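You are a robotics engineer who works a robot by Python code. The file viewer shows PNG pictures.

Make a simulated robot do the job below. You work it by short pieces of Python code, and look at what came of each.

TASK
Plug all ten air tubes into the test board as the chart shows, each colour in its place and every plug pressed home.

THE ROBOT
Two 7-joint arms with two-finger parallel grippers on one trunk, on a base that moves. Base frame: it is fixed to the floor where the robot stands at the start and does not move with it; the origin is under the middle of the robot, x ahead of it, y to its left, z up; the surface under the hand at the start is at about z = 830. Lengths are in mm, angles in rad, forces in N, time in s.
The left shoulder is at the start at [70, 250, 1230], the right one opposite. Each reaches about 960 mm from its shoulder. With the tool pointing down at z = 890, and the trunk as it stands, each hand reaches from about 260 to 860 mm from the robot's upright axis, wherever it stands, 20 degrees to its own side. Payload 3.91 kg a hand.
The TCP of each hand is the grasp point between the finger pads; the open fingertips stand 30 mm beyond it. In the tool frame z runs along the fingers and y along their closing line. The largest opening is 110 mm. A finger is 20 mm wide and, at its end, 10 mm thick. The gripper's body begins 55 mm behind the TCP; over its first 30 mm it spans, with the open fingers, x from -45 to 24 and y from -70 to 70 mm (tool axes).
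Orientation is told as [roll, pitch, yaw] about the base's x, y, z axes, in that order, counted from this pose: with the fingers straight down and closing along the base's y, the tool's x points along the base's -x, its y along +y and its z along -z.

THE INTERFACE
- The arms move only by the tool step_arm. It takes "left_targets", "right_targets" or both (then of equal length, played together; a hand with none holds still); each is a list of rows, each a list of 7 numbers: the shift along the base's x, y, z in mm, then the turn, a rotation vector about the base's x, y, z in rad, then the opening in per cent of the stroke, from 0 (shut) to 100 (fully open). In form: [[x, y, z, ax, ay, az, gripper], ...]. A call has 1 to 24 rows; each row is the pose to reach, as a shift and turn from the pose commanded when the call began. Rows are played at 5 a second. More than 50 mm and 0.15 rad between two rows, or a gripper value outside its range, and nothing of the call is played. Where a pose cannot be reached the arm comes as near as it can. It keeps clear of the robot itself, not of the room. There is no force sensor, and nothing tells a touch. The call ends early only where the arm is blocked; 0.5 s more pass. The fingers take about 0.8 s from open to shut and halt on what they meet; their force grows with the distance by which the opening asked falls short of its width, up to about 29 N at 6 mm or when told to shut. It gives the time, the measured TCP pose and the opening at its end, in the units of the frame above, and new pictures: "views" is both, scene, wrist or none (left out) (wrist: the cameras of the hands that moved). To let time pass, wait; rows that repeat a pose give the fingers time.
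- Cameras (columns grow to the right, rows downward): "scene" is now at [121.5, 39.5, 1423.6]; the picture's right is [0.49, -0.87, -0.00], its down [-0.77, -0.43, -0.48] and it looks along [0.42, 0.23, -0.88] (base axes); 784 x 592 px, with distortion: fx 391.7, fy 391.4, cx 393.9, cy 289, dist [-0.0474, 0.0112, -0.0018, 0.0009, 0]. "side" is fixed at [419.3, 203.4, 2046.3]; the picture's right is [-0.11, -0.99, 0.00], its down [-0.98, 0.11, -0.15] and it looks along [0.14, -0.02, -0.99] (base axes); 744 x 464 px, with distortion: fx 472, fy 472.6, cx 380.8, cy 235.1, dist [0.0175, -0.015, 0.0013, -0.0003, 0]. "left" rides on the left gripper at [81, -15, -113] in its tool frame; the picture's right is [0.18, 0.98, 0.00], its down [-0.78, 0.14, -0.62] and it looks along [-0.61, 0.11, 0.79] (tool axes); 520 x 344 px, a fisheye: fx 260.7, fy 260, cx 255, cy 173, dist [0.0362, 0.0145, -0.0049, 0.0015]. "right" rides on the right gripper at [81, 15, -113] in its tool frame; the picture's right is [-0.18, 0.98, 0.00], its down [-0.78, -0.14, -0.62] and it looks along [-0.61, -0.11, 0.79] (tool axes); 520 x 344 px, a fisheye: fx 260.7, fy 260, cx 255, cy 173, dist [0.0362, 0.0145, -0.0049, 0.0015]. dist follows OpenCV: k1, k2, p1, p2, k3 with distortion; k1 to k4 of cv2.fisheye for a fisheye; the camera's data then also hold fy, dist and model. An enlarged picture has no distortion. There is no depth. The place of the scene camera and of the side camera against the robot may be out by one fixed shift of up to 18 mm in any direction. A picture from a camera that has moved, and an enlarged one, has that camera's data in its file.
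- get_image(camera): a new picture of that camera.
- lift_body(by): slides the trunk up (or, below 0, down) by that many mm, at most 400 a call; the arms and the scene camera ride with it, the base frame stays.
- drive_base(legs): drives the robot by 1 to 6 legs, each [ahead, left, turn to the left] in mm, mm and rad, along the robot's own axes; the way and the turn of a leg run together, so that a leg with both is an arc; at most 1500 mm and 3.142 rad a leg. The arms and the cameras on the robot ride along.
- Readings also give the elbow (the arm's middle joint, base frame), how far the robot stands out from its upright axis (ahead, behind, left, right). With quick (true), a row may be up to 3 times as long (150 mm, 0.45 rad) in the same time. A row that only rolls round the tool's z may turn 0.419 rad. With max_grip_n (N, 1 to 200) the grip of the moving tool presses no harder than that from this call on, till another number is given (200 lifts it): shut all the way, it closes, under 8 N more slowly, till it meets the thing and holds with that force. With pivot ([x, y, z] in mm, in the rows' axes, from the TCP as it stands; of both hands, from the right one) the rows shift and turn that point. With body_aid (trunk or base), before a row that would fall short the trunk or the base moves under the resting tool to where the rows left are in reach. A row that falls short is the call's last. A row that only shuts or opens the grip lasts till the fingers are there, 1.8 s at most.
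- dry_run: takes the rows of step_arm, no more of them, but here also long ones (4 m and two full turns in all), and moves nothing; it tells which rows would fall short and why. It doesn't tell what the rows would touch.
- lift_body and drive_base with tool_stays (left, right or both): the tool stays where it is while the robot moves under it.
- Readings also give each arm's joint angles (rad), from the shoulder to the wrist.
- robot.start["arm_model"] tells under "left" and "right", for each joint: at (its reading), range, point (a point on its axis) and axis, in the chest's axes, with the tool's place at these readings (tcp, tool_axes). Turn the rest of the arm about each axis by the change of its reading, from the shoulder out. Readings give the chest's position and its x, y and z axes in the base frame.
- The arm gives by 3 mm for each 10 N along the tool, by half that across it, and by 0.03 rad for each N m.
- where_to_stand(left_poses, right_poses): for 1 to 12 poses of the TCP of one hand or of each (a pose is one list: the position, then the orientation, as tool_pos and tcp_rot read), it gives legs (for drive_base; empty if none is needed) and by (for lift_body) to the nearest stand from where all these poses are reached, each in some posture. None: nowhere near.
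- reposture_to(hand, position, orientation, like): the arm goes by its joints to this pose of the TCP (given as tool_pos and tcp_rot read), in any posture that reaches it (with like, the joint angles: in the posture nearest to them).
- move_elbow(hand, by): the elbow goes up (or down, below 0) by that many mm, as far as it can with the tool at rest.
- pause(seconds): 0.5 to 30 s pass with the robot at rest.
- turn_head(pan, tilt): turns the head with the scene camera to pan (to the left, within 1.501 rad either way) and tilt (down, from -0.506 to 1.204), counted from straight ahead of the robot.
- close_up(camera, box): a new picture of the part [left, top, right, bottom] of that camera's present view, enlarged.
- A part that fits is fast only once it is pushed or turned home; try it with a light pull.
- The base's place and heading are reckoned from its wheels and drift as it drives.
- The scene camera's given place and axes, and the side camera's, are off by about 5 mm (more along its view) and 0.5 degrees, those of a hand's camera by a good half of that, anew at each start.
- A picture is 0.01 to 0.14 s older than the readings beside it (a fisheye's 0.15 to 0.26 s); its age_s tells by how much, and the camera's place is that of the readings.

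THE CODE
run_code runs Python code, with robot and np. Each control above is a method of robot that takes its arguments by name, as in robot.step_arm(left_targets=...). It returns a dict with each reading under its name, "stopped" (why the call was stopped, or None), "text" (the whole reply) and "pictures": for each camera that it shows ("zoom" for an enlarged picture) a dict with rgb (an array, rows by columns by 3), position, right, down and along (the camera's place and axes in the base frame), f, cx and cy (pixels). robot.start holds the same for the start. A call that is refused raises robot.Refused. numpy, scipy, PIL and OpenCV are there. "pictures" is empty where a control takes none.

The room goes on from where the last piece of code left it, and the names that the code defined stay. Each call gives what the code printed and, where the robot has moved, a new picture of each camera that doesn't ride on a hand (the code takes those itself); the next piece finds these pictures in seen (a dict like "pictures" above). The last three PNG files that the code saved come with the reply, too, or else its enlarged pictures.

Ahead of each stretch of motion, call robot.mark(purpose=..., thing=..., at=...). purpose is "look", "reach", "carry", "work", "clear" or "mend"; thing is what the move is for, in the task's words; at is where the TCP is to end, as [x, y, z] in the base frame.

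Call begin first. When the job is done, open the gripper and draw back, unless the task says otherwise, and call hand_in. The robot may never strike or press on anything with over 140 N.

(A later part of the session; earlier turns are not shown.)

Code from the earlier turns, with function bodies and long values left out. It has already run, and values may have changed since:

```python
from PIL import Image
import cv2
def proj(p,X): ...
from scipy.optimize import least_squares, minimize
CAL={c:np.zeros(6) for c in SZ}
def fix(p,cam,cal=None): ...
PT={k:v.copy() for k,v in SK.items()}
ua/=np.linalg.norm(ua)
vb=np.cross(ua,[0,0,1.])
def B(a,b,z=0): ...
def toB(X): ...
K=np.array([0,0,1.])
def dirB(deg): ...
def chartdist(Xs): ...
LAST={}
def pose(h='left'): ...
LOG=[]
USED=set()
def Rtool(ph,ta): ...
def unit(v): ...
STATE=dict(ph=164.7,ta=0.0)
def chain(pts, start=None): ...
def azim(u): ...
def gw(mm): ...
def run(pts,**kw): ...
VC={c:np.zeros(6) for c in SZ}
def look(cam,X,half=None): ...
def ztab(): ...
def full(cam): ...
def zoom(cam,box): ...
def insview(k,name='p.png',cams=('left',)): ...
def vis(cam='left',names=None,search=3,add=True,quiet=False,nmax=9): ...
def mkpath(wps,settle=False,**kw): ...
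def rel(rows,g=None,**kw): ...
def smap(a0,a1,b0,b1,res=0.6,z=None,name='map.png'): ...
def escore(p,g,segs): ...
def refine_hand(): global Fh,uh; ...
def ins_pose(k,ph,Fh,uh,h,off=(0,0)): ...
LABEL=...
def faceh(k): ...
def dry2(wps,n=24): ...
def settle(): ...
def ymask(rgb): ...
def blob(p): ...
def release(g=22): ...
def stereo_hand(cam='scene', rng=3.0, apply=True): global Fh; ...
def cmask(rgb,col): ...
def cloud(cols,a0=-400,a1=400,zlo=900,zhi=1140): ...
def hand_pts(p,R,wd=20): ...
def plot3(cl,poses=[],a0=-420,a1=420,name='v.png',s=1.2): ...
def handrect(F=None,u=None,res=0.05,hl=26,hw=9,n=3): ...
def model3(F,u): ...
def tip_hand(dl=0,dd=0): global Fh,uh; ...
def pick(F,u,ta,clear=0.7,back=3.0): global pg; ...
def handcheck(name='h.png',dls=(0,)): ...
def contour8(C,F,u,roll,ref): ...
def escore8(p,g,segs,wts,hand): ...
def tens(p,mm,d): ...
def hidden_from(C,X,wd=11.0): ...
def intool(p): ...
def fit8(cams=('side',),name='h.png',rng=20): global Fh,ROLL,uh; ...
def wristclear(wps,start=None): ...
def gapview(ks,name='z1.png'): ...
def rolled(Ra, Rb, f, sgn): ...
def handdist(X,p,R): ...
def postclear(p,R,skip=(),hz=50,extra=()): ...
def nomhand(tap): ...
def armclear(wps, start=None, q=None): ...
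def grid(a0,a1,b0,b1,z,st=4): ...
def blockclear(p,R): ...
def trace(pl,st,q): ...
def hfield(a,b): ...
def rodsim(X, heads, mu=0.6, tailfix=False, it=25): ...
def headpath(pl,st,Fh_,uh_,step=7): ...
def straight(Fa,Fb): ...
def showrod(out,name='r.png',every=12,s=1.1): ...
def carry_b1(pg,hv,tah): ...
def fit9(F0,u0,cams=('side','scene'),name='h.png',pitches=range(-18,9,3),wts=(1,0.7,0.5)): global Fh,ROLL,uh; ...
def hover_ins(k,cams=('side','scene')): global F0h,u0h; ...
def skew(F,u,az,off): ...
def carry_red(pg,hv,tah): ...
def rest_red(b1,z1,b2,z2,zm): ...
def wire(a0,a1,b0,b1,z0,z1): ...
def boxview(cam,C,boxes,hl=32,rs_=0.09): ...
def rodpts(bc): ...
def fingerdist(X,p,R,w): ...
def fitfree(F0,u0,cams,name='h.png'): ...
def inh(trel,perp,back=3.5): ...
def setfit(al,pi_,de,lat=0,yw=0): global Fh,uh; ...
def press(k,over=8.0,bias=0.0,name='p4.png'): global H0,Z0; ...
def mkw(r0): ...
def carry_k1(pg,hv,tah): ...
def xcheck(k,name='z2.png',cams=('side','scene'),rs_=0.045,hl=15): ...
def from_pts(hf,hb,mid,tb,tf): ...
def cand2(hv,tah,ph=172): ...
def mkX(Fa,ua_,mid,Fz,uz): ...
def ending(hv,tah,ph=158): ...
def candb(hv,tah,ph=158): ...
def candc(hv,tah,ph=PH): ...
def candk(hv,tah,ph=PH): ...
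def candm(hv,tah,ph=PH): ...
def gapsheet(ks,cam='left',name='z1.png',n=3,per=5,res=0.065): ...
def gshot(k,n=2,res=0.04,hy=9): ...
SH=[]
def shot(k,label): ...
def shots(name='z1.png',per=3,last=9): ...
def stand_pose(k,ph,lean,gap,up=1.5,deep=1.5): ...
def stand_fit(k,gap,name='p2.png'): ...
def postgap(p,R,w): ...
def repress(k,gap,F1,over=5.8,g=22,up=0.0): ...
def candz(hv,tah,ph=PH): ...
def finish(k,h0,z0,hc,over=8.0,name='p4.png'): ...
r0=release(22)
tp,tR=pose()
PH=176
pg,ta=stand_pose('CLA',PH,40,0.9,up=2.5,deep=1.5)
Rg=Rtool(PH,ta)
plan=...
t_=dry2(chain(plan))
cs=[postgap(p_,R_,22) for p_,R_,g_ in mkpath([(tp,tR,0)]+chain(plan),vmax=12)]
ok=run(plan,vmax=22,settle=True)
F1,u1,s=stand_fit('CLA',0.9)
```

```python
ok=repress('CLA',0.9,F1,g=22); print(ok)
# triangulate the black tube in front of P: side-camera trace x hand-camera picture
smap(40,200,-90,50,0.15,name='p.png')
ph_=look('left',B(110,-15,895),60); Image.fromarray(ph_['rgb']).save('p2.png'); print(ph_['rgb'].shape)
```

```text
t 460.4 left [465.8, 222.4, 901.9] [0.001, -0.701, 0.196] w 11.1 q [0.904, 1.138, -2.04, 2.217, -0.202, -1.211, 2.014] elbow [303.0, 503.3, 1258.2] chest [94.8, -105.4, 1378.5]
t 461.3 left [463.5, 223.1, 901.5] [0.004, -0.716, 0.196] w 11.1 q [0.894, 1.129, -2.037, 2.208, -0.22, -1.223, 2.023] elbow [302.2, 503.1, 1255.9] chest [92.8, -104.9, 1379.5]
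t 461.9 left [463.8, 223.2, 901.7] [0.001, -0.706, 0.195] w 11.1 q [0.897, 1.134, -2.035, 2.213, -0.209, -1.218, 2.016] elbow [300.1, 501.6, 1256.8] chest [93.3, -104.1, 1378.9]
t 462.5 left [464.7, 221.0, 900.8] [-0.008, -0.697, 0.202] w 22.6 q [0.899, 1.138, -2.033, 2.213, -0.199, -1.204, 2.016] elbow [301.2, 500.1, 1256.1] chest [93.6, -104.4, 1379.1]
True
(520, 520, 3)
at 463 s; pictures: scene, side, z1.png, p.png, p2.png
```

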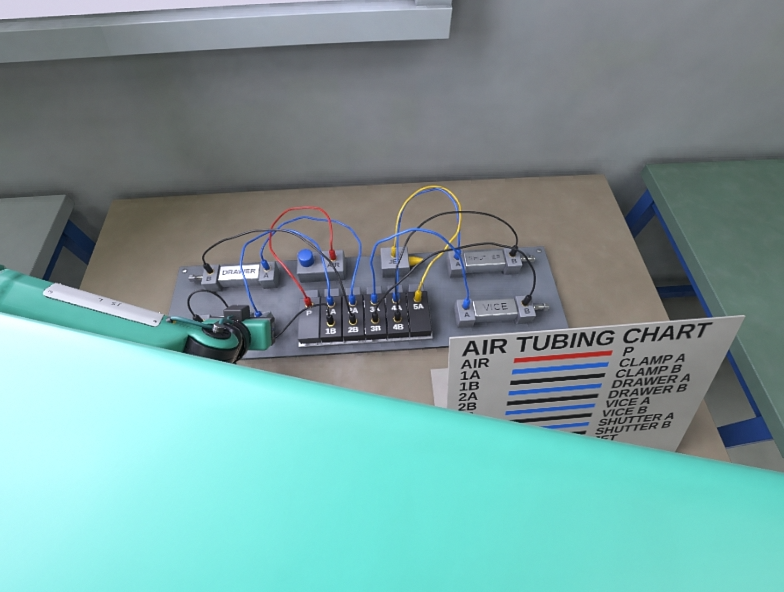

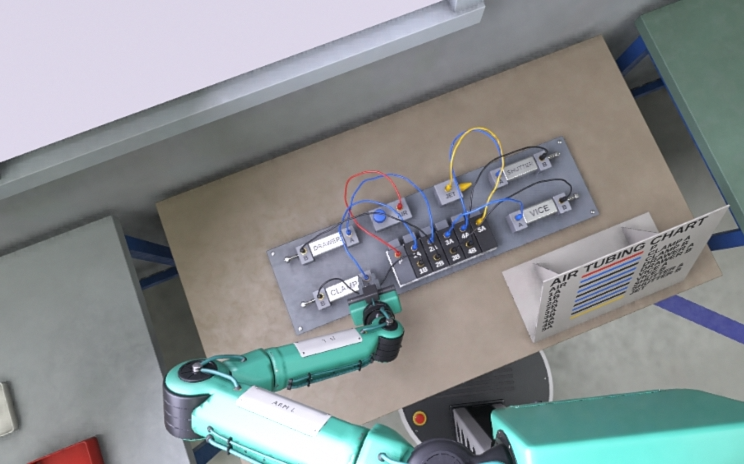

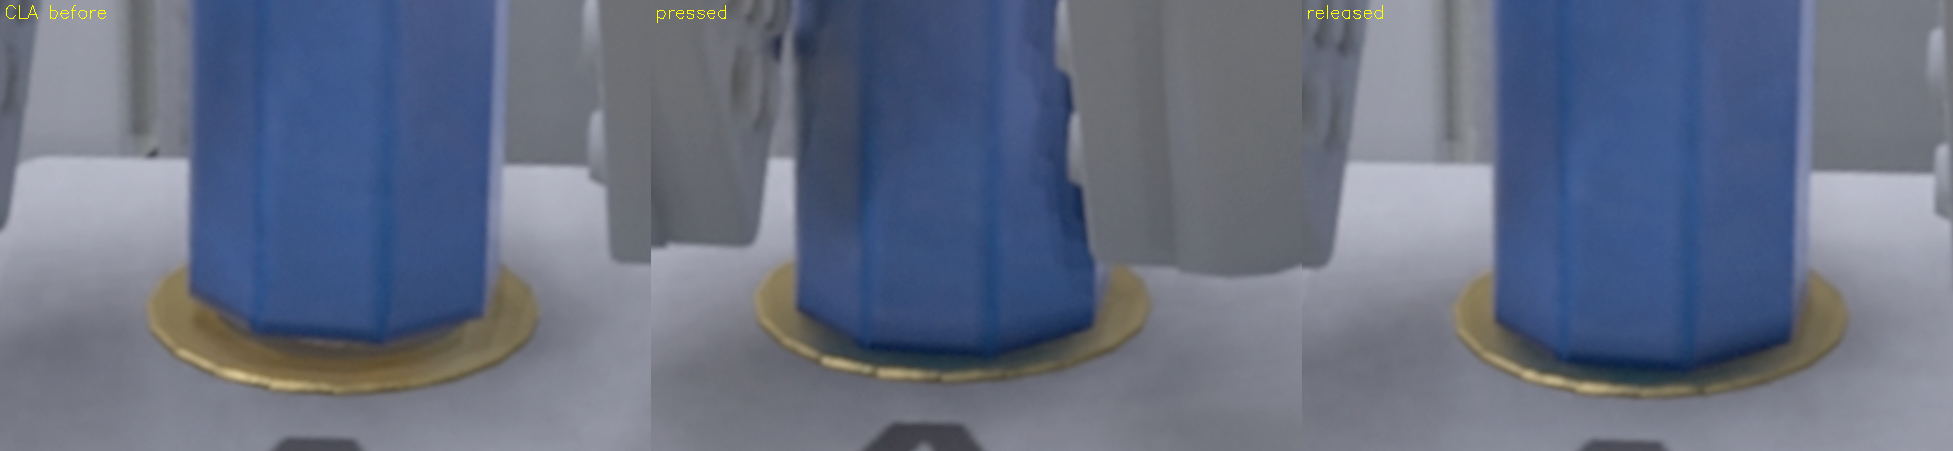

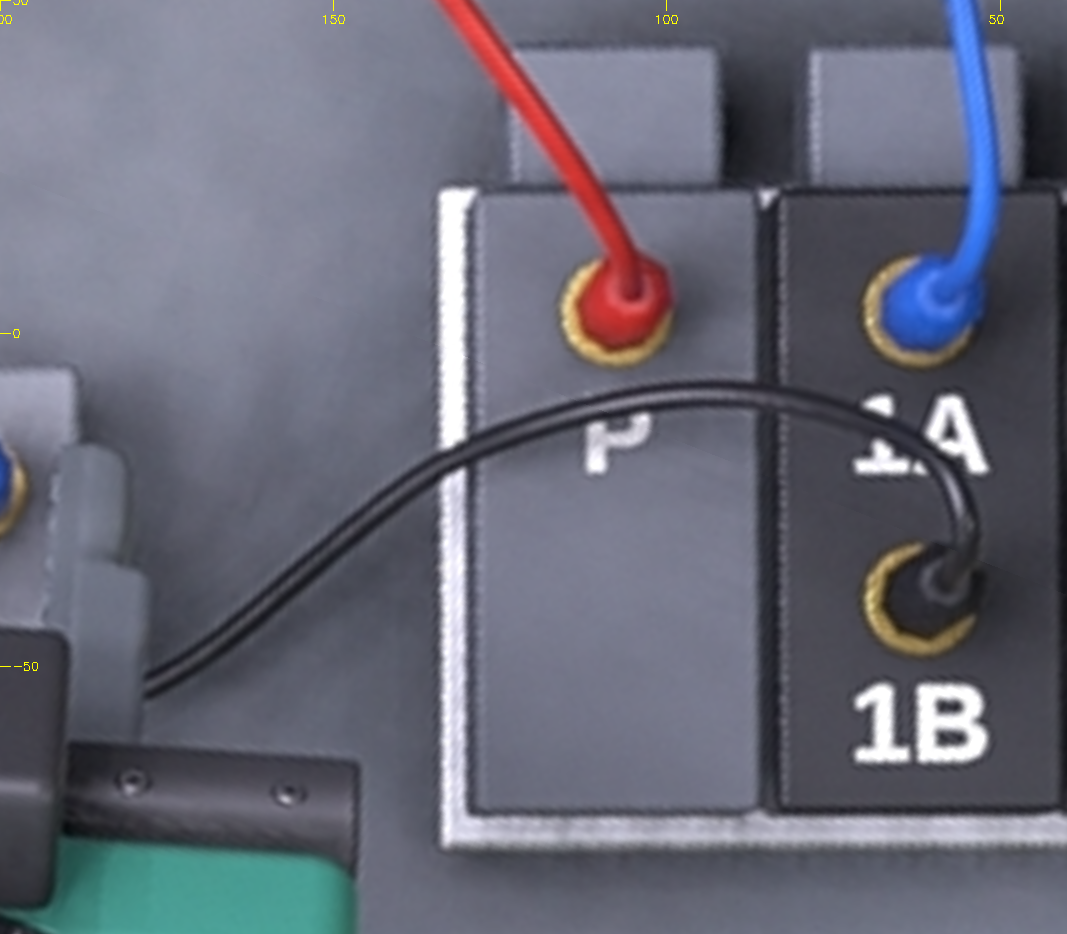

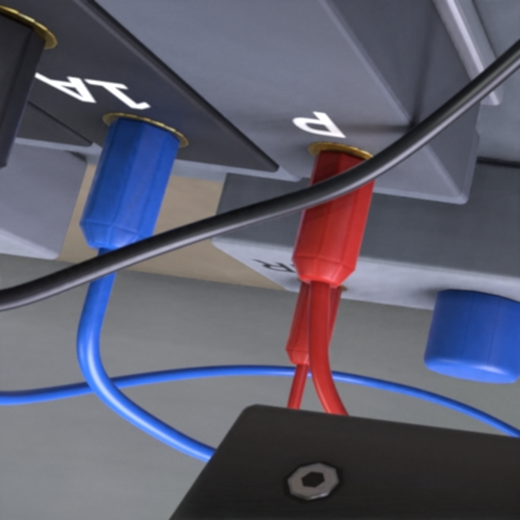

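```python
Cs=fix(full('side'),'side')['position']; print(toB(Cs))
pl_=np.array([(520,48),(450,112),(390,160),(340,186),(280,205),(200,230),(100,263),(0,300)],float); pl_=np.vstack([np.linspace(pl_[i],pl_[i+1],40) for i in range(7)])
T3=[]
for a_,b_ in [(150,-32),(141,-25),(132,-19),(120,-14),(110,-11.5),(100,-9.6),(90,-9),(80,-10)]:
    X=B(a_,b_,ztab()+6); zs=np.arange(850,940,0.25); Xs=Cs+(X-Cs)*((zs-Cs[2])/(X[2]-Cs[2]))[:,None]; uv=proj(ph_,Xs); d=np.linalg.norm(uv[:,None]-pl_[None],axis=2).min(1); T3.append(Xs[d.argmin()]); print(np.round(toB(T3[-1]),1),round(d.min(),1))
T3=np.array(T3+[B(75,-20,910),B(68,-30,915),B(66,-39,905),B(66,-42,893)]); T3d=np.vstack([np.linspace(T3[i],T3[i+1],5) for i in range(len(T3)-1)])
for PH in (150,165,180,195):
  for lean in (15,22,30,40):
    row=[]
    for up in (3,7,11):
        pg,ta=stand_pose('P',PH,lean,0.8,up=up,deep=1.5); Rg=Rtool(PH,ta)
        row.append((round(fingerdist(T3d,pg,Rg,20)-2),round(fingerdist(T3d,pg-[0,0,1],Rg,10.5)-2),postgap(pg,Rg,20)))
    print(PH,lean,row)
```

```text
[ 195.51 -101.49 2037.9 ]
[150.9 -33.4 851. ] 0.3
[142.4 -26.9 857. ] 0.7
[133.9 -21.5 863.5] 0.6
[122.9 -17.3 872.5] 0.4
[113.6 -15.3 877.8] 0.6
[104.4 -13.8 882. ] 0.4
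[ 95.2 -13.6 886.8] 0.5
[ 86.3 -15.  892.2] 0.6
150 15 [(-7, -7, (4.6, 'P')), (-7, -7, (4.6, 'P')), (-6, -5, (4.6, 'P'))]
150 22 [(-7, -7, (4.6, 'P')), (-7, -7, (4.6, 'P')), (-5, -5, (4.6, 'P'))]
150 30 [(-7, -7, (4.6, 'P')), (-7, -7, (4.6, 'P')), (-5, -5, (4.6, 'P'))]
150 40 [(-7, -7, (4.6, 'P')), (-7, -6, (4.6, 'P')), (-5, -5, (4.6, 'P'))]
165 15 [(-7, -7, (4.6, 'P')), (-7, -6, (4.6, 'P')), (-6, -5, (4.6, 'P'))]
165 22 [(-7, -7, (4.6, 'P')), (-7, -6, (4.6, 'P')), (-6, -5, (4.6, 'P'))]
165 30 [(-7, -7, (4.6, 'P')), (-7, -6, (4.6, 'P')), (-6, -5, (4.6, 'P'))]
165 40 [(-7, -7, (4.6, 'P')), (-7, -6, (4.6, 'P')), (-6, -4, (4.6, 'P'))]
180 15 [(-5, -5, (4.6, 'P')), (-4, -4, (4.6, 'P')), (-3, -3, (4.6, 'P'))]
180 22 [(-6, -6, (4.6, 'P')), (-5, -4, (4.6, 'P')), (-3, -3, (4.6, 'P'))]
180 30 [(-6, -6, (4.6, 'P')), (-5, -5, (4.6, 'P')), (-4, -4, (4.6, 'P'))]
180 40 [(-6, -6, (4.6, 'P')), (-6, -5, (4.6, 'P')), (-4, -4, (4.6, 'P'))]
195 15 [(-2, -3, (4.6, 'P')), (-1, -2, (4.6, 'P')), (0, -1, (4.6, 'P'))]
195 22 [(-3, -3, (4.6, 'P')), (-1, -2, (4.6, 'P')), (0, 0, (4.6, 'P'))]
195 30 [(-4, -5, (4.6, 'P')), (-2, -3, (4.6, 'P')), (-1, -1, (4.6, 'P'))]
195 40 [(-6, -6, (4.6, 'P')), (-4, -4, (4.6, 'P')), (-2, -1, (4.6, 'P'))]
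at 463 s; pictures: none, as the robot has not moved
```

```python
for PH in (180,188):
  for lean in (28,35):
    for deep in (5,7,9):
      row=[]
      for up in (4,6,8):
        pg,ta=stand_pose('P',PH,lean,0.8,up=up,deep=deep); Rg=Rtool(PH,ta); L=(PT['P']+np.arange(0.8,24.8,0.5)[:,None]*K-pg)@Rg
        row.append((round(fingerdist(T3d,pg,Rg,20)-2),round(fingerdist(T3d,pg-[0,0,1],Rg,10.5)-2),'overlap %.0f'%(0.5*((np.abs(L[:,0])<10)&(L[:,2]<30)).sum()),postgap(pg,Rg,20)))
      print(PH,lean,deep,row)
```

```text
180 28 5 [(-4, -4, 'overlap 13', (4.6, 'P')), (-3, -3, 'overlap 11', (4.6, 'P')), (-2, -2, 'overlap 9', (4.6, 'P'))]
180 28 7 [(-2, -2, 'overlap 14', (4.6, 'P')), (-2, -1, 'overlap 12', (4.6, 'P')), (-1, 0, 'overlap 10', (4.6, 'P'))]
180 28 9 [(-1, 0, 'overlap 15', (4.6, 'P')), (0, 0, 'overlap 13', (4.6, 'P')), (1, 1, 'overlap 11', (4.6, 'P'))]
180 35 5 [(-5, -4, 'overlap 12', (4.6, 'P')), (-4, -4, 'overlap 10', (4.6, 'P')), (-3, -2, 'overlap 8', (4.6, 'P'))]
180 35 7 [(-3, -3, 'overlap 14', (4.6, 'P')), (-2, -2, 'overlap 12', (4.6, 'P')), (-2, -1, 'overlap 10', (4.6, 'P'))]
180 35 9 [(-2, -2, 'overlap 16', (4.6, 'P')), (-1, -1, 'overlap 14', (4.6, 'P')), (0, 0, 'overlap 12', (4.6, 'P'))]
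188 28 5 [(-2, -2, 'overlap 13', (4.6, 'P')), (-1, -1, 'overlap 11', (4.6, 'P')), (0, 0, 'overlap 9', (4.6, 'P'))]
188 28 7 [(-1, 0, 'overlap 14', (4.6, 'P')), (0, 1, 'overlap 12', (4.6, 'P')), (1, 2, 'overlap 10', (4.6, 'P'))]
188 28 9 [(1, 1, 'overlap 15', (4.6, 'P')), (1, 2, 'overlap 13', (4.6, 'P')), (2, 3, 'overlap 11', (4.6, 'P'))]
188 35 5 [(-3, -3, 'overlap 12', (4.6, 'P')), (-2, -2, 'overlap 10', (4.6, 'P')), (-1, -1, 'overlap 8', (4.6, 'P'))]
188 35 7 [(-2, -2, 'overlap 14', (4.6, 'P')), (-1, -1, 'overlap 12', (4.6, 'P')), (-1, 0, 'overlap 10', (4.6, 'P'))]
188 35 9 [(-1, 0, 'overlap 16', (4.6, 'P')), (-1, 1, 'overlap 14', (4.6, 'P')), (0, 2, 'overlap 12', (4.6, 'P'))]
at 463 s; pictures: none, as the robot has not moved
```

```python
tp,tR=pose(); PH=186; pg,ta=stand_pose('P',PH,33,0.8,up=5.5,deep=8.5); Rg=Rtool(PH,ta); print(toB(pg))
plan=[(tp-38*tR[:,2]+[0,0,4],176,STATE['ta'],gw(22)),(B(160,-72,936),181,-36,gw(22)),(pg+[0,0,30]-26*vb-1*ua,PH,ta,gw(21)),(pg+[0,0,24]-1*vb,PH,ta,gw(21)),(pg,PH,ta,gw(20))]
q=trace(plan,(tp,176,STATE['ta'],gw(22)),LAST['left_joint angles']); t_=dry2(chain(plan)); print(t_)
path=mkpath([(tp,tR,0)]+chain(plan),vmax=10); cs=[postgap(p_,R_,20) for p_,R_,g_ in path]; print(cs); ct=[round(fingerdist(T3d,p_,R_,21)-2) for p_,R_,g_ in path]; print(ct)
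if min(c[0] for c in cs)>2.5 and min(ct)>-2 and 'every row' in t_:
    robot.mark(purpose='mend',thing='red plug standing proud in P',at=list(map(float,pg)))
    ok=run(plan,vmax=20,settle=True); settle()
    F1,u1,s=stand_fit('P',0.8); gapsheet(['AIR','DRA','P','1A','CLA'],name='z2.png')
    Image.fromarray(robot.get_image(camera='left')['pictures']['left']['rgb'][::-1,::-1]).resize((1300,860)).save('p.png')
```

```text
[108.87 -10.87 904.46]
[206. -71. 934.] 176 -40 q [ 0.91  1.19 -2.04  2.32 -0.2  -1.27  1.99] margin 0.19 j4 worst 0 elbow [ 528. -144. 1272.] wrist [ 214. -193. 1080.]
[160. -72. 936.] 181 -36 q [ 0.92  1.03 -1.98  2.32 -0.   -1.42  2.01] margin 0.19 j4 worst 0 elbow [ 487. -109. 1242.] wrist [ 158. -184. 1090.]
[108. -37. 934.] 186 -33 q [ 0.97  0.88 -1.87  2.22  0.22 -1.48  2.02] margin 0.21 j4 worst 0 elbow [ 438.  -72. 1223.] wrist [  97. -140. 1094.]
[109. -12. 928.] 186 -33 q [ 0.99  0.88 -1.86  2.16  0.25 -1.42  1.99] margin 0.32 j4 worst 0 elbow [ 438.  -70. 1228.] wrist [  98. -115. 1088.]
[109. -11. 904.] 186 -33 q [ 0.96  0.86 -1.88  2.1   0.22 -1.39  2.01] margin 0.38 j4 worst 0 elbow [ 432.  -71. 1218.] wrist [  98. -114. 1064.]
every row is in reach
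[(3.2, 'CLA'), (3.9, 'CLA'), (10.2, 'CLA'), (13.9, 'CLA'), (15.4, 'CLA'), (16.3, 'CLA'), (16.8, 'CLA'), (19.6, 'CLA'), (24.3, 'CLA'), (29.5, 'CLA'), (34.9, 'CLA'), (31.0, 'P'), (24.2, 'P'), (19.0, 'P'), (14.4, 'P'), (10.8, 'P'), (7.9, 'P'), (8.4, 'P'), (4.9, 'P'), (4.6, 'P'), (4.6, 'P'), (4.6, 'P')]
[38, 45, 52, 59, 62, 62, 60, 58, 54, 50, 44, 39, 33, 24, 15, 8, 4, 8, 9, 3, 0, -1]
err [-0.19 -0.03  1.04] [ 2.78  2.11 -1.06]
t 465.8 left [524.0, 138.7, 905.5] [0.004, -0.575, 0.368] w 20.5 q [0.955, 0.864, -1.876, 2.119, 0.211, -1.4, 2.007] elbow [380.5, 437.4, 1216.8] chest [94.0, -104.9, 1379.0]
P face in tool [11.21 -0.65 39.85] by reading [11.11 -1.35 39.68] score 0.51 corner behind face 8.9
at 466 s; pictures: scene, side, p2.png, z2.png, p.png
```

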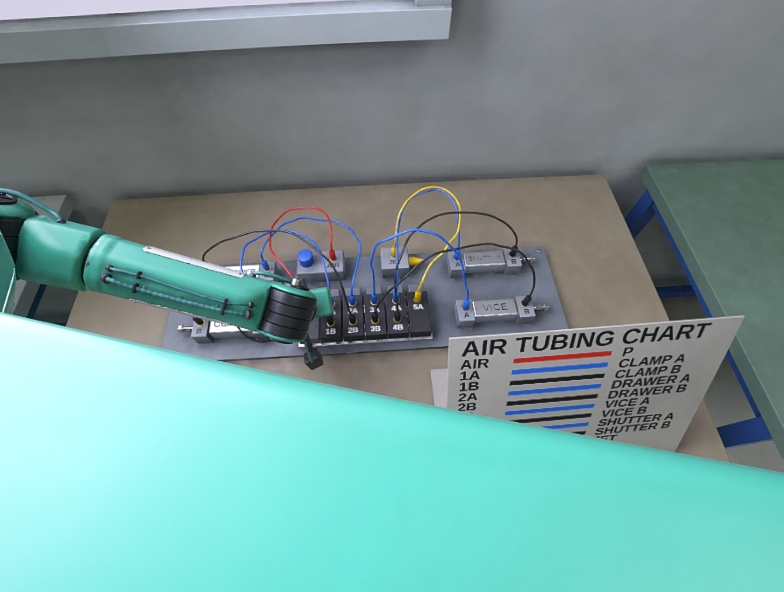

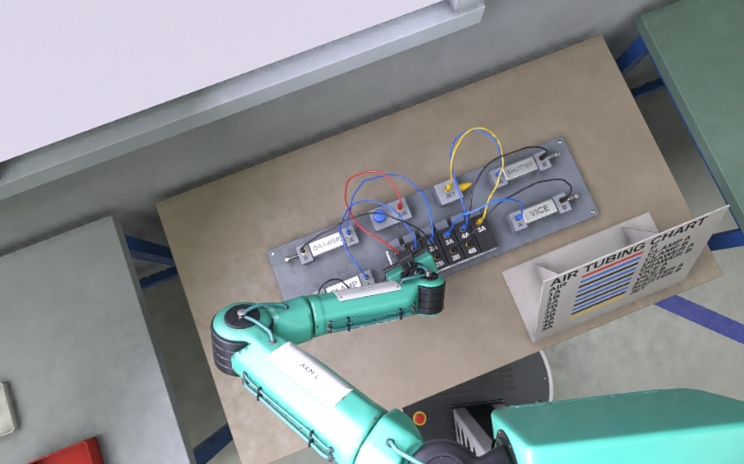

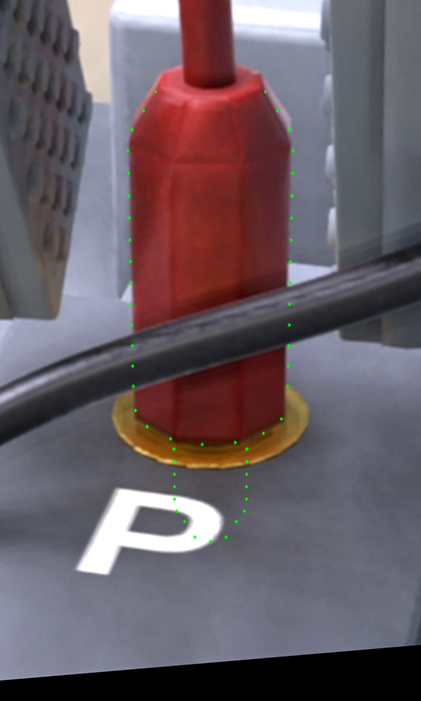

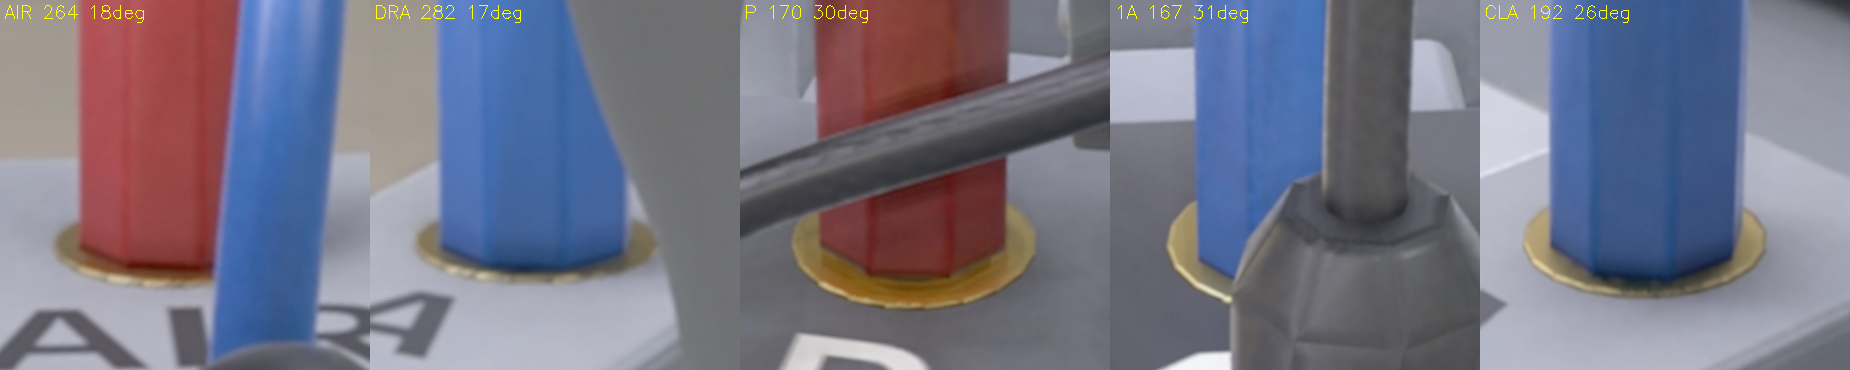

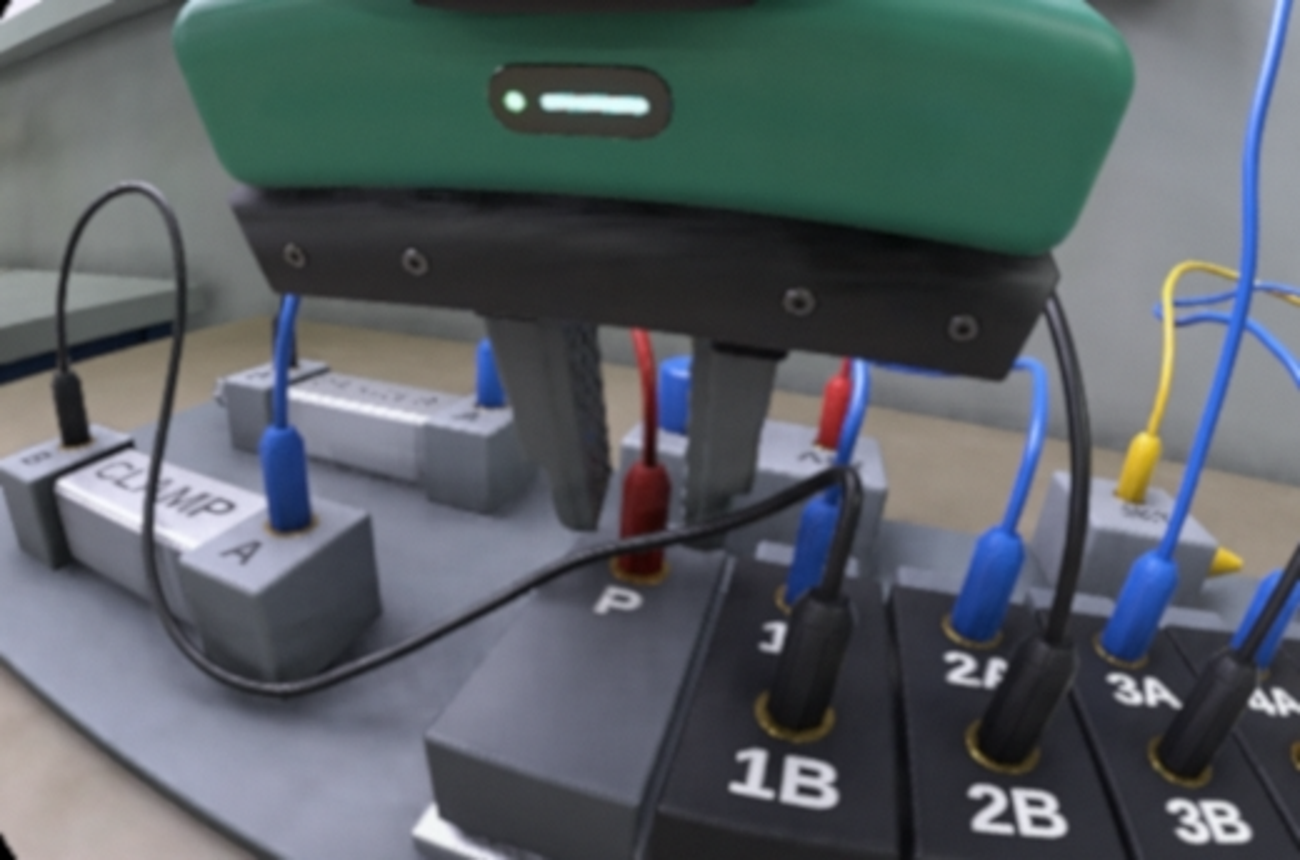

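```python
ok=repress('P',0.75,F1,over=5.6,g=21); print(ok)
gapsheet(['P','1A','1B','2A','2B','3A','3B','CLA','CLB','JET'],name='z2.png')
```

```text
t 467.0 left [522.7, 139.3, 904.9] [0.004, -0.573, 0.365] w 11.6 q [0.955, 0.864, -1.874, 2.117, 0.213, -1.398, 2.005] elbow [380.5, 437.4, 1216.8] chest [93.8, -104.9, 1378.9]
t 467.9 left [523.2, 138.2, 903.8] [0.004, -0.579, 0.366] w 11.7 q [0.949, 0.86, -1.873, 2.112, 0.208, -1.4, 2.007] elbow [381.6, 436.2, 1212.5] chest [93.2, -105.6, 1379.1]
t 468.5 left [523.5, 138.3, 903.9] [0.006, -0.571, 0.365] w 11.7 q [0.949, 0.862, -1.871, 2.115, 0.215, -1.4, 2.004] elbow [382.5, 436.6, 1214.8] chest [94.2, -103.8, 1379.0]
t 469.1 left [524.4, 138.7, 904.3] [0.005, -0.58, 0.364] w 20.4 q [0.949, 0.862, -1.871, 2.114, 0.206, -1.401, 2.005] elbow [384.4, 434.8, 1210.5] chest [94.6, -103.8, 1379.3]
True
at 470 s; pictures: scene, side, z1.png, z2.png
```

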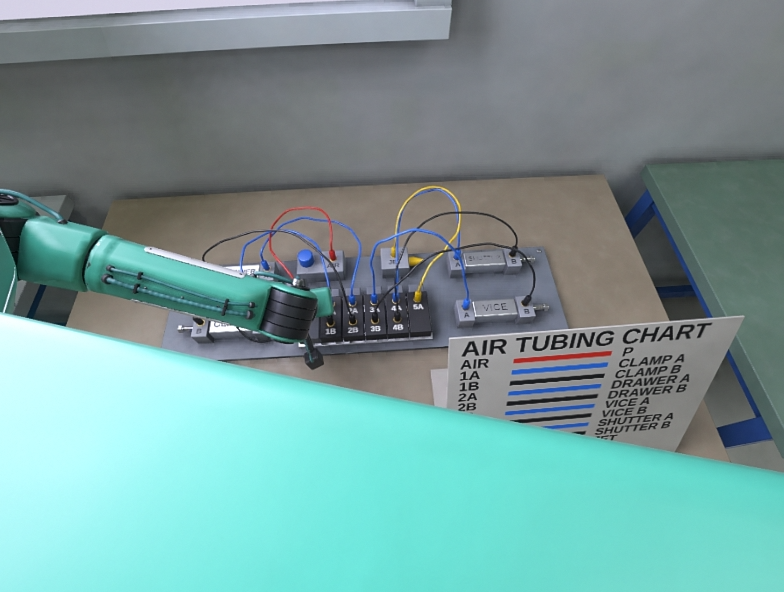

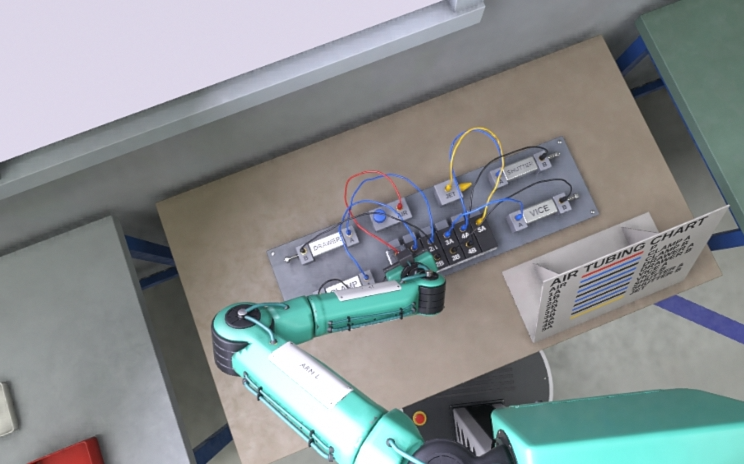

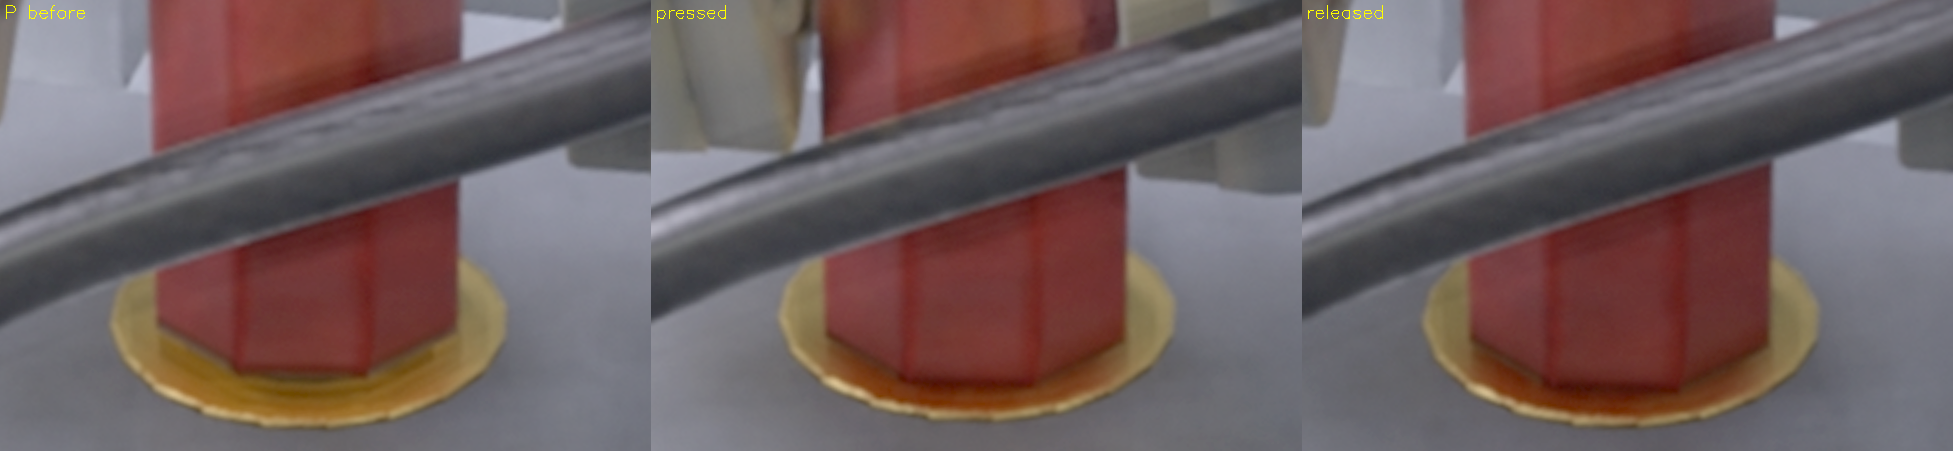

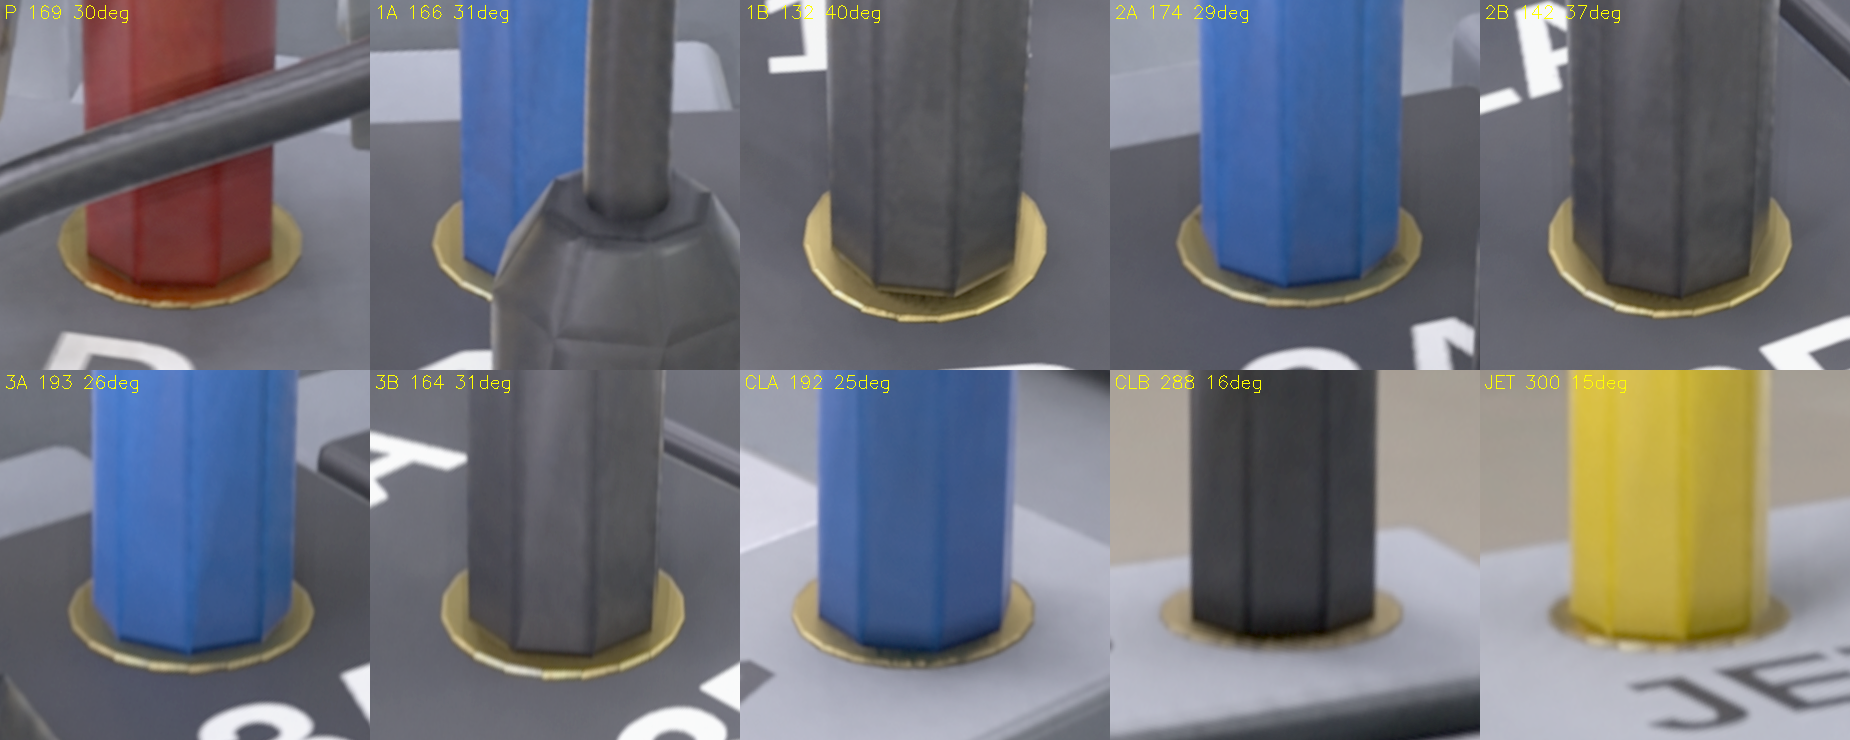

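```python
for h,q0,seg,L in LOG:
    p_,R_,g_=seg[-1]
    if np.linalg.norm((p_-PT['VIA'])[:2])<45 and p_[2]<930: print('earlier',toB(p_),'lean %.0f'%np.degrees(np.arccos(-R_[2,2])),'phi %.0f'%azim(unit(-R_[:,2]*[1,1,0])),'chart',chartdist((p_-190*R_[:,2])[None]))
smap(-420,60,-260,160,0.42,name='p.png')
for PH in (125,135,145,155):
    for lean in (24,30,36):
        pg,ta=stand_pose('VIA',PH,lean,0.4,up=1.0,deep=3); Rg=Rtool(PH,ta)
        pts=np.array([[0,0,-190],[0,0,-130],[84,-19,-125],[0,57,-85],[0,-57,-85]])@Rg.T+pg
        print(PH,lean,np.round(chartdist(pts)-np.array([62,45,24,32,32])),postclear(pg,Rg,skip=('VIA',),hz=70)[:2])
```

```text
earlier [-218.82  -36.62  919.65] lean 30 phi -126 chart [84.52]
125 24 [ 38.  87.  80. 170.  89.] [(11, '5A', 0), (51, '4A', 0)]
125 30 [ 29.  83.  84. 167.  86.] [(8, '5A', 0), (45, '4A', 0)]
125 36 [ 26.  80.  90. 165.  85.] [(7, '5A', 0), (39, '4A', 0)]
135 24 [ 26.  79.  63. 159.  89.] [(20, '5A', 0), (53, '4A', 0)]
135 30 [ 14.  74.  65. 155.  85.] [(20, '5A', 0), (44, '4B', 0)]
135 36 [  7.  69.  68. 152.  82.] [(19, '5A', 0), (35, '4B', 0)]
145 24 [ 16.  73.  51. 148.  91.] [(29, '5A', 0), (50, '4B', 0)]
145 30 [  2.  66.  51. 143.  86.] [(30, '5A', 0), (44, '4B', 0)]
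145 36 [ -6.  60.  53. 139.  82.] [(30, '5A', 0), (40, '4B', 0)]
155 24 [  8.  68.  43. 137.  95.] [(37, '5A', 0), (53, '4B', 0)]
155 30 [ -7.  60.  42. 131.  89.] [(38, '5A', 0), (51, '4B', 0)]
155 36 [-16.  53.  44. 126.  85.] [(40, '5A', 0), (50, '4B', 0)]
at 470 s; pictures: p.png
```

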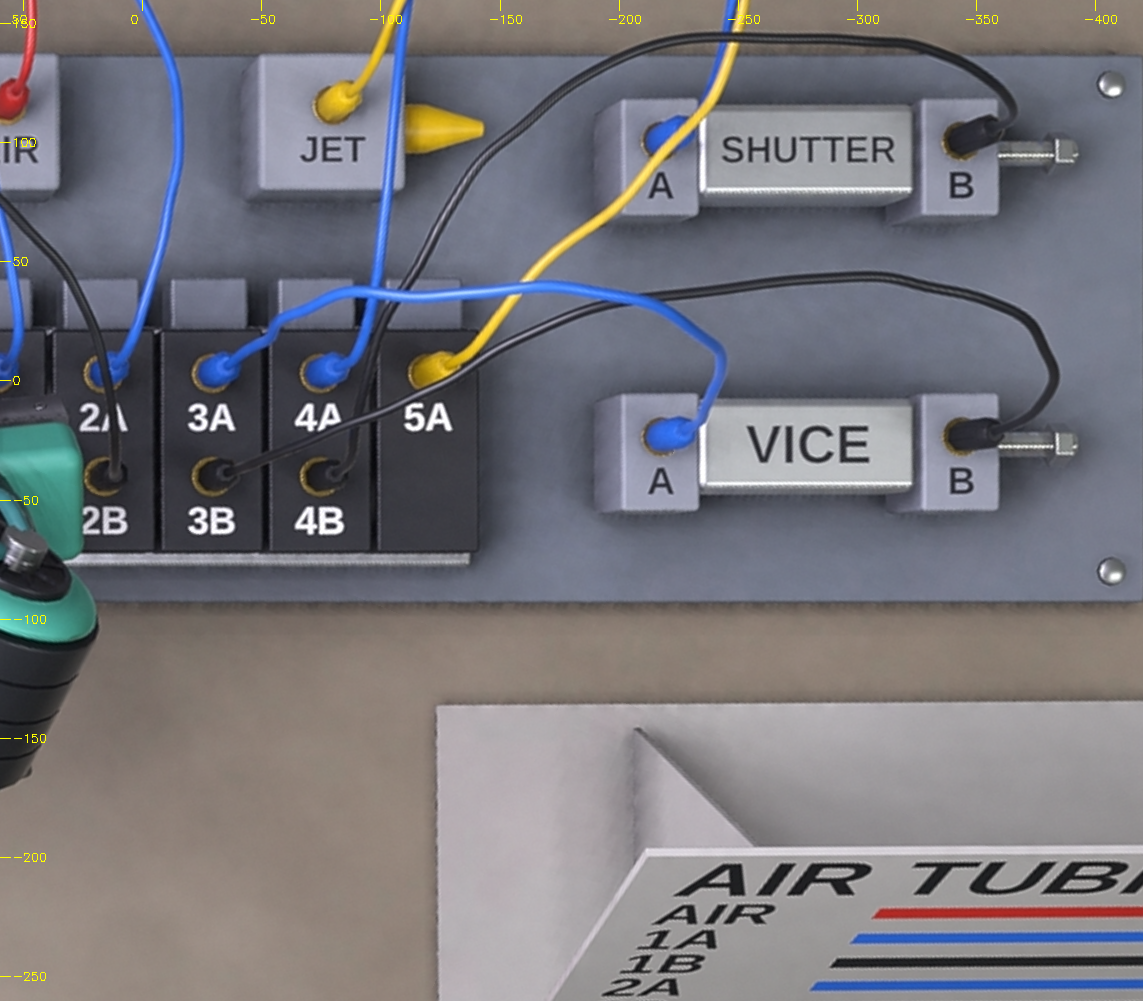

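```python
vis('scene',add=False,quiet=True); psc=fix(full('scene'),'scene',CAL['scene']+VC['scene'])
zz=zoom('scene',[355,175,555,345]); pzz=fix(zz,'scene',CAL['scene']+VC['scene']); print(pzz['rgb'].shape)
def lift3(app,col,zs0):
    m=cmask(pzz['rgb'],col) if col!='k' else ((cv2.cvtColor(pzz['rgb'],cv2.COLOR_RGB2HSV)[...,2]<70)).astype(np.uint8); out=[]
    for (a_,b_),z0 in zip(app,zs0):
        X=B(a_,b_,ztab()+6); zs=np.arange(z0-45,z0+45,1.); Xs=Cs+(X-Cs)*((zs-Cs[2])/(X[2]-Cs[2]))[:,None]; uv=np.round(proj(pzz,Xs)).astype(int)
        okk=(uv[:,0]>=0)&(uv[:,0]<m.shape[1])&(uv[:,1]>=0)&(uv[:,1]<m.shape[0]); hit=np.zeros(len(zs),bool); hit[okk]=m[uv[okk,1],uv[okk,0]]>0
        j=np.argmin(np.abs(zs-z0)+1000*(~hit)); jj=[j]
        if hit[j]:
            lo=j; hi=j
            while lo>0 and hit[lo-1]: lo-=1
            while hi<len(zs)-1 and hit[hi+1]: hi+=1
            j=(lo+hi)//2
        out.append(Xs[j]); print(col,np.round(toB(Xs[j])),hit[j],end=' | ')
    print(); return np.array(out)
def dens(P): return np.vstack([np.linspace(P[i],P[i+1],6) for i in range(len(P)-1)])
tb3=np.vstack([[B(-22,-42,893)],lift3([(-70,-25),(-110,-9),(-150,13),(-200,33),(-260,40),(-320,42),(-370,22)],'k',[945,980,1005,1020,1025,1010,965]),[B(-326,-26,895)]])
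ta3=np.vstack([[B(-22,0,893)],lift3([(-60,27),(-100,37),(-170,40),(-215,32),(-240,12),(-238,-10)],'b',[990,1040,1060,1030,975,930]),[B(-204,-26,895)]])
ty=np.vstack([[B(-110,0,893)],lift3([(-150,22),(-175,52),(-210,82),(-243,125)],'y',[945,970,985,990])])
tb4=np.vstack([[B(-66,-42,893)],lift3([(-92,-10),(-102,28),(-140,90),(-200,135)],'k',[945,980,1010,1020])])
tb2=np.array([B(22,-42,893),B(26,-32,935),B(34,-5,965),B(55,30,985)])
TUB={'3B':dens(tb3),'3A':dens(ta3),'5A':dens(ty),'4B':dens(tb4),'2B':dens(tb2)}
for PH in (130,140,150):
    for lean in (16,20,24,28):
        pg,ta=stand_pose('VIA',PH,lean,0.4,up=1.0,deep=2); Rg=Rtool(PH,ta)
        print(PH,lean,'chart %.0f'%(chartdist((pg-190*Rg[:,2])[None])[0]-62),{k_:int(np.delete(handdist(P,pg,Rg),[2,3],0).min()) for k_,P in TUB.items()})
```

```text
(591, 784, 3)
k [-44. -33. 946.] True | k [-72. -21. 978.] True | k [-101.   -3.  998.] True | k [-140.   13. 1011.] True | k [-189.   18. 1016.] True | k [-242.   20. 1010.] True | k [-307.    8.  962.] True | 
b [ -23.    8. 1001.] True | b [ -45.   11. 1053.] True | b [ -94.   11. 1078.] True | b [-133.    5. 1068.] True | b [-181.   -3.  990.] True | b [-196.  -19.  945.] True | 
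y [-121.   12.  929.] True | y [-139.   37.  943.] True | y [-168.   63.  951.] True | y [-195.  100.  958.] True | 
k [-63. -19. 947.] True | k [-63.  11. 985.] True | k [-95.  64. 990.] True | k [-144.  102.  998.] True | 
130 16 chart 49 {'3B': 0, '3A': 0, '5A': 26, '4B': 56, '2B': 149}
130 20 chart 40 {'3B': 5, '3A': 5, '5A': 26, '4B': 51, '2B': 143}
130 24 chart 31 {'3B': 7, '3A': 6, '5A': 25, '4B': 47, '2B': 137}
130 28 chart 24 {'3B': 10, '3A': 8, '5A': 25, '4B': 42, '2B': 130}
140 16 chart 41 {'3B': 9, '3A': 3, '5A': 32, '4B': 57, '2B': 148}
140 20 chart 30 {'3B': 13, '3A': 5, '5A': 33, '4B': 54, '2B': 143}
140 24 chart 20 {'3B': 17, '3A': 7, '5A': 34, '4B': 51, '2B': 138}
140 28 chart 11 {'3B': 21, '3A': 10, '5A': 34, '4B': 49, '2B': 134}
150 16 chart 35 {'3B': 17, '3A': 5, '5A': 35, '4B': 61, '2B': 149}
150 20 chart 22 {'3B': 22, '3A': 5, '5A': 38, '4B': 59, '2B': 146}
150 24 chart 11 {'3B': 27, '3A': 8, '5A': 40, '4B': 57, '2B': 143}
150 28 chart 1 {'3B': 32, '3A': 13, '5A': 42, '4B': 56, '2B': 140}
at 470 s; pictures: 3698_zoom.png
```

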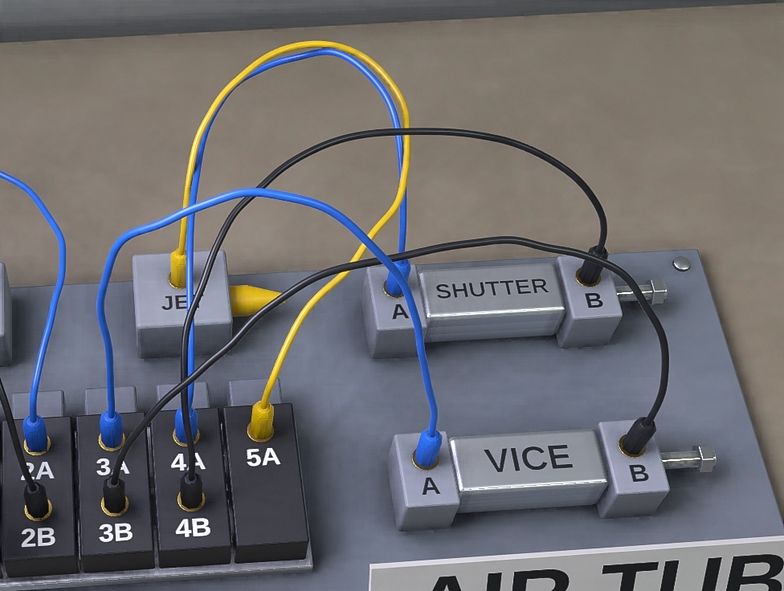

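```python
PH,LEAN=142,20; pg,ta=stand_pose('VIA',PH,LEAN,0.4,up=1.0,deep=2); Rg=Rtool(PH,ta); print(toB(pg))
ALLT=np.vstack([TUB[k_] for k_ in TUB]+[PT[k]+np.arange(0,30,5.)[:,None]*K for k in ('1B','2B','3B','4B','5A','4A')]+[T3d])
OWN=np.linalg.norm((ALLT-PT['VIA'])[:,:2],axis=1)<14
SP=np.array([[0,0,-190],[0,0,-130],[84,-19,-125],[50,-10,-135],[0,57,-85],[0,-57,-85]]); SR=np.array([62,45,26,22,32,32])
def clr(p,f,t):
    R=Rtool(f,t); ch=(chartdist(SP@R.T+p)-SR).min(); D=handdist(ALLT,p,R); D[2:4,OWN]=99
    return ch,D.min()-2,(p+R@np.array([10,0,30.]))[2]-866.5,np.linalg.norm(toB(p-190*R[:,2])-[211,-362,1380])
def mkp(x): return [(B(100,-62,945),182,-30),(B(*x[0:3]),x[3],x[4]),(B(*x[5:8]),x[8],x[9]),(B(*x[10:13]),x[13],x[14]),(pg-22*dirB(PH)*-1*0.9+[0,0,12],PH,ta+x[15]),(pg,PH,ta)]
def evalp(W,n=6):
    out=[]
    for A,B_ in zip(W[:-1],W[1:]):
        for s in np.arange(n)/n: out.append(clr(A[0]+(B_[0]-A[0])*s,A[1]+(B_[1]-A[1])*s,A[2]+(B_[2]-A[2])*s))
    return np.array(out)
def cost(x):
    W=mkp(x); E=evalp(W); L=sum(np.linalg.norm(a[0]-b[0])+1.0*abs(a[1]-b[1])+1.5*abs(a[2]-b[2]) for a,b in zip(W[:-1],W[1:]))
    return (np.maximum(0,28-E[:,0])**2).sum()*2+(np.maximum(0,12-E[:,1])**2).sum()+(np.maximum(0,10-E[:-6,2])**2).sum()+(np.maximum(0,345-E[:,3])**2).sum()*0.2+0.25*L
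x0=np.array([0,-95,925,175,-20, -90,-90,920,168,-10, -155,-66,915,158,-10, 3.]); r=minimize(cost,x0,method='Powell',options=dict(maxfev=2500)); W=mkp(r.x); E=evalp(W)
for w in W: print(np.round(toB(w[0])),round(w[1]),round(w[2]))
print(np.round(E.T))
```

```text
[-196.53  -35.69  902.5 ]
[100. -62. 945.] 182 -30
[111. -70. 944.] 182 -17
[ 177. -118.  940.] 185 -3
[-158.  -54.  911.] 153 -11
[-184.  -51.  915.] 142 -14
[-197.  -36.  903.] 142 -20
[[161. 163. 165. 167. 169. 171. 173. 181. 189. 198. 207. 216. 226. 176. 131.  94.  53.  28.  27.  28.  28.  28.  28.  28.  28.  28.  28.  28.  28.  28.]
 [ 14.  16.  18.  20.  23.  25.  27.  40.  54.  67.  79.  85.  91.  62.  40.  25.  13.   9.  11.  12.  13.  14.  11.  10.  11.   9.   8.   8.   6.   5.]
 [ 48.  47.  47.  47.  46.  46.  46.  46.  45.  44.  44.  43.  43.  38.  33.  28.  23.  18.  13.  14.  14.  15.  15.  16.  16.  14.  12.  10.   8.   6.]
 [358. 358. 358. 358. 359. 360. 361. 357. 353. 350. 347. 345. 344. 361. 386. 416. 451. 489. 529. 530. 532. 533. 534. 536. 537. 539. 541. 542. 544. 546.]]
at 470 s; pictures: none, as the robot has not moved
```

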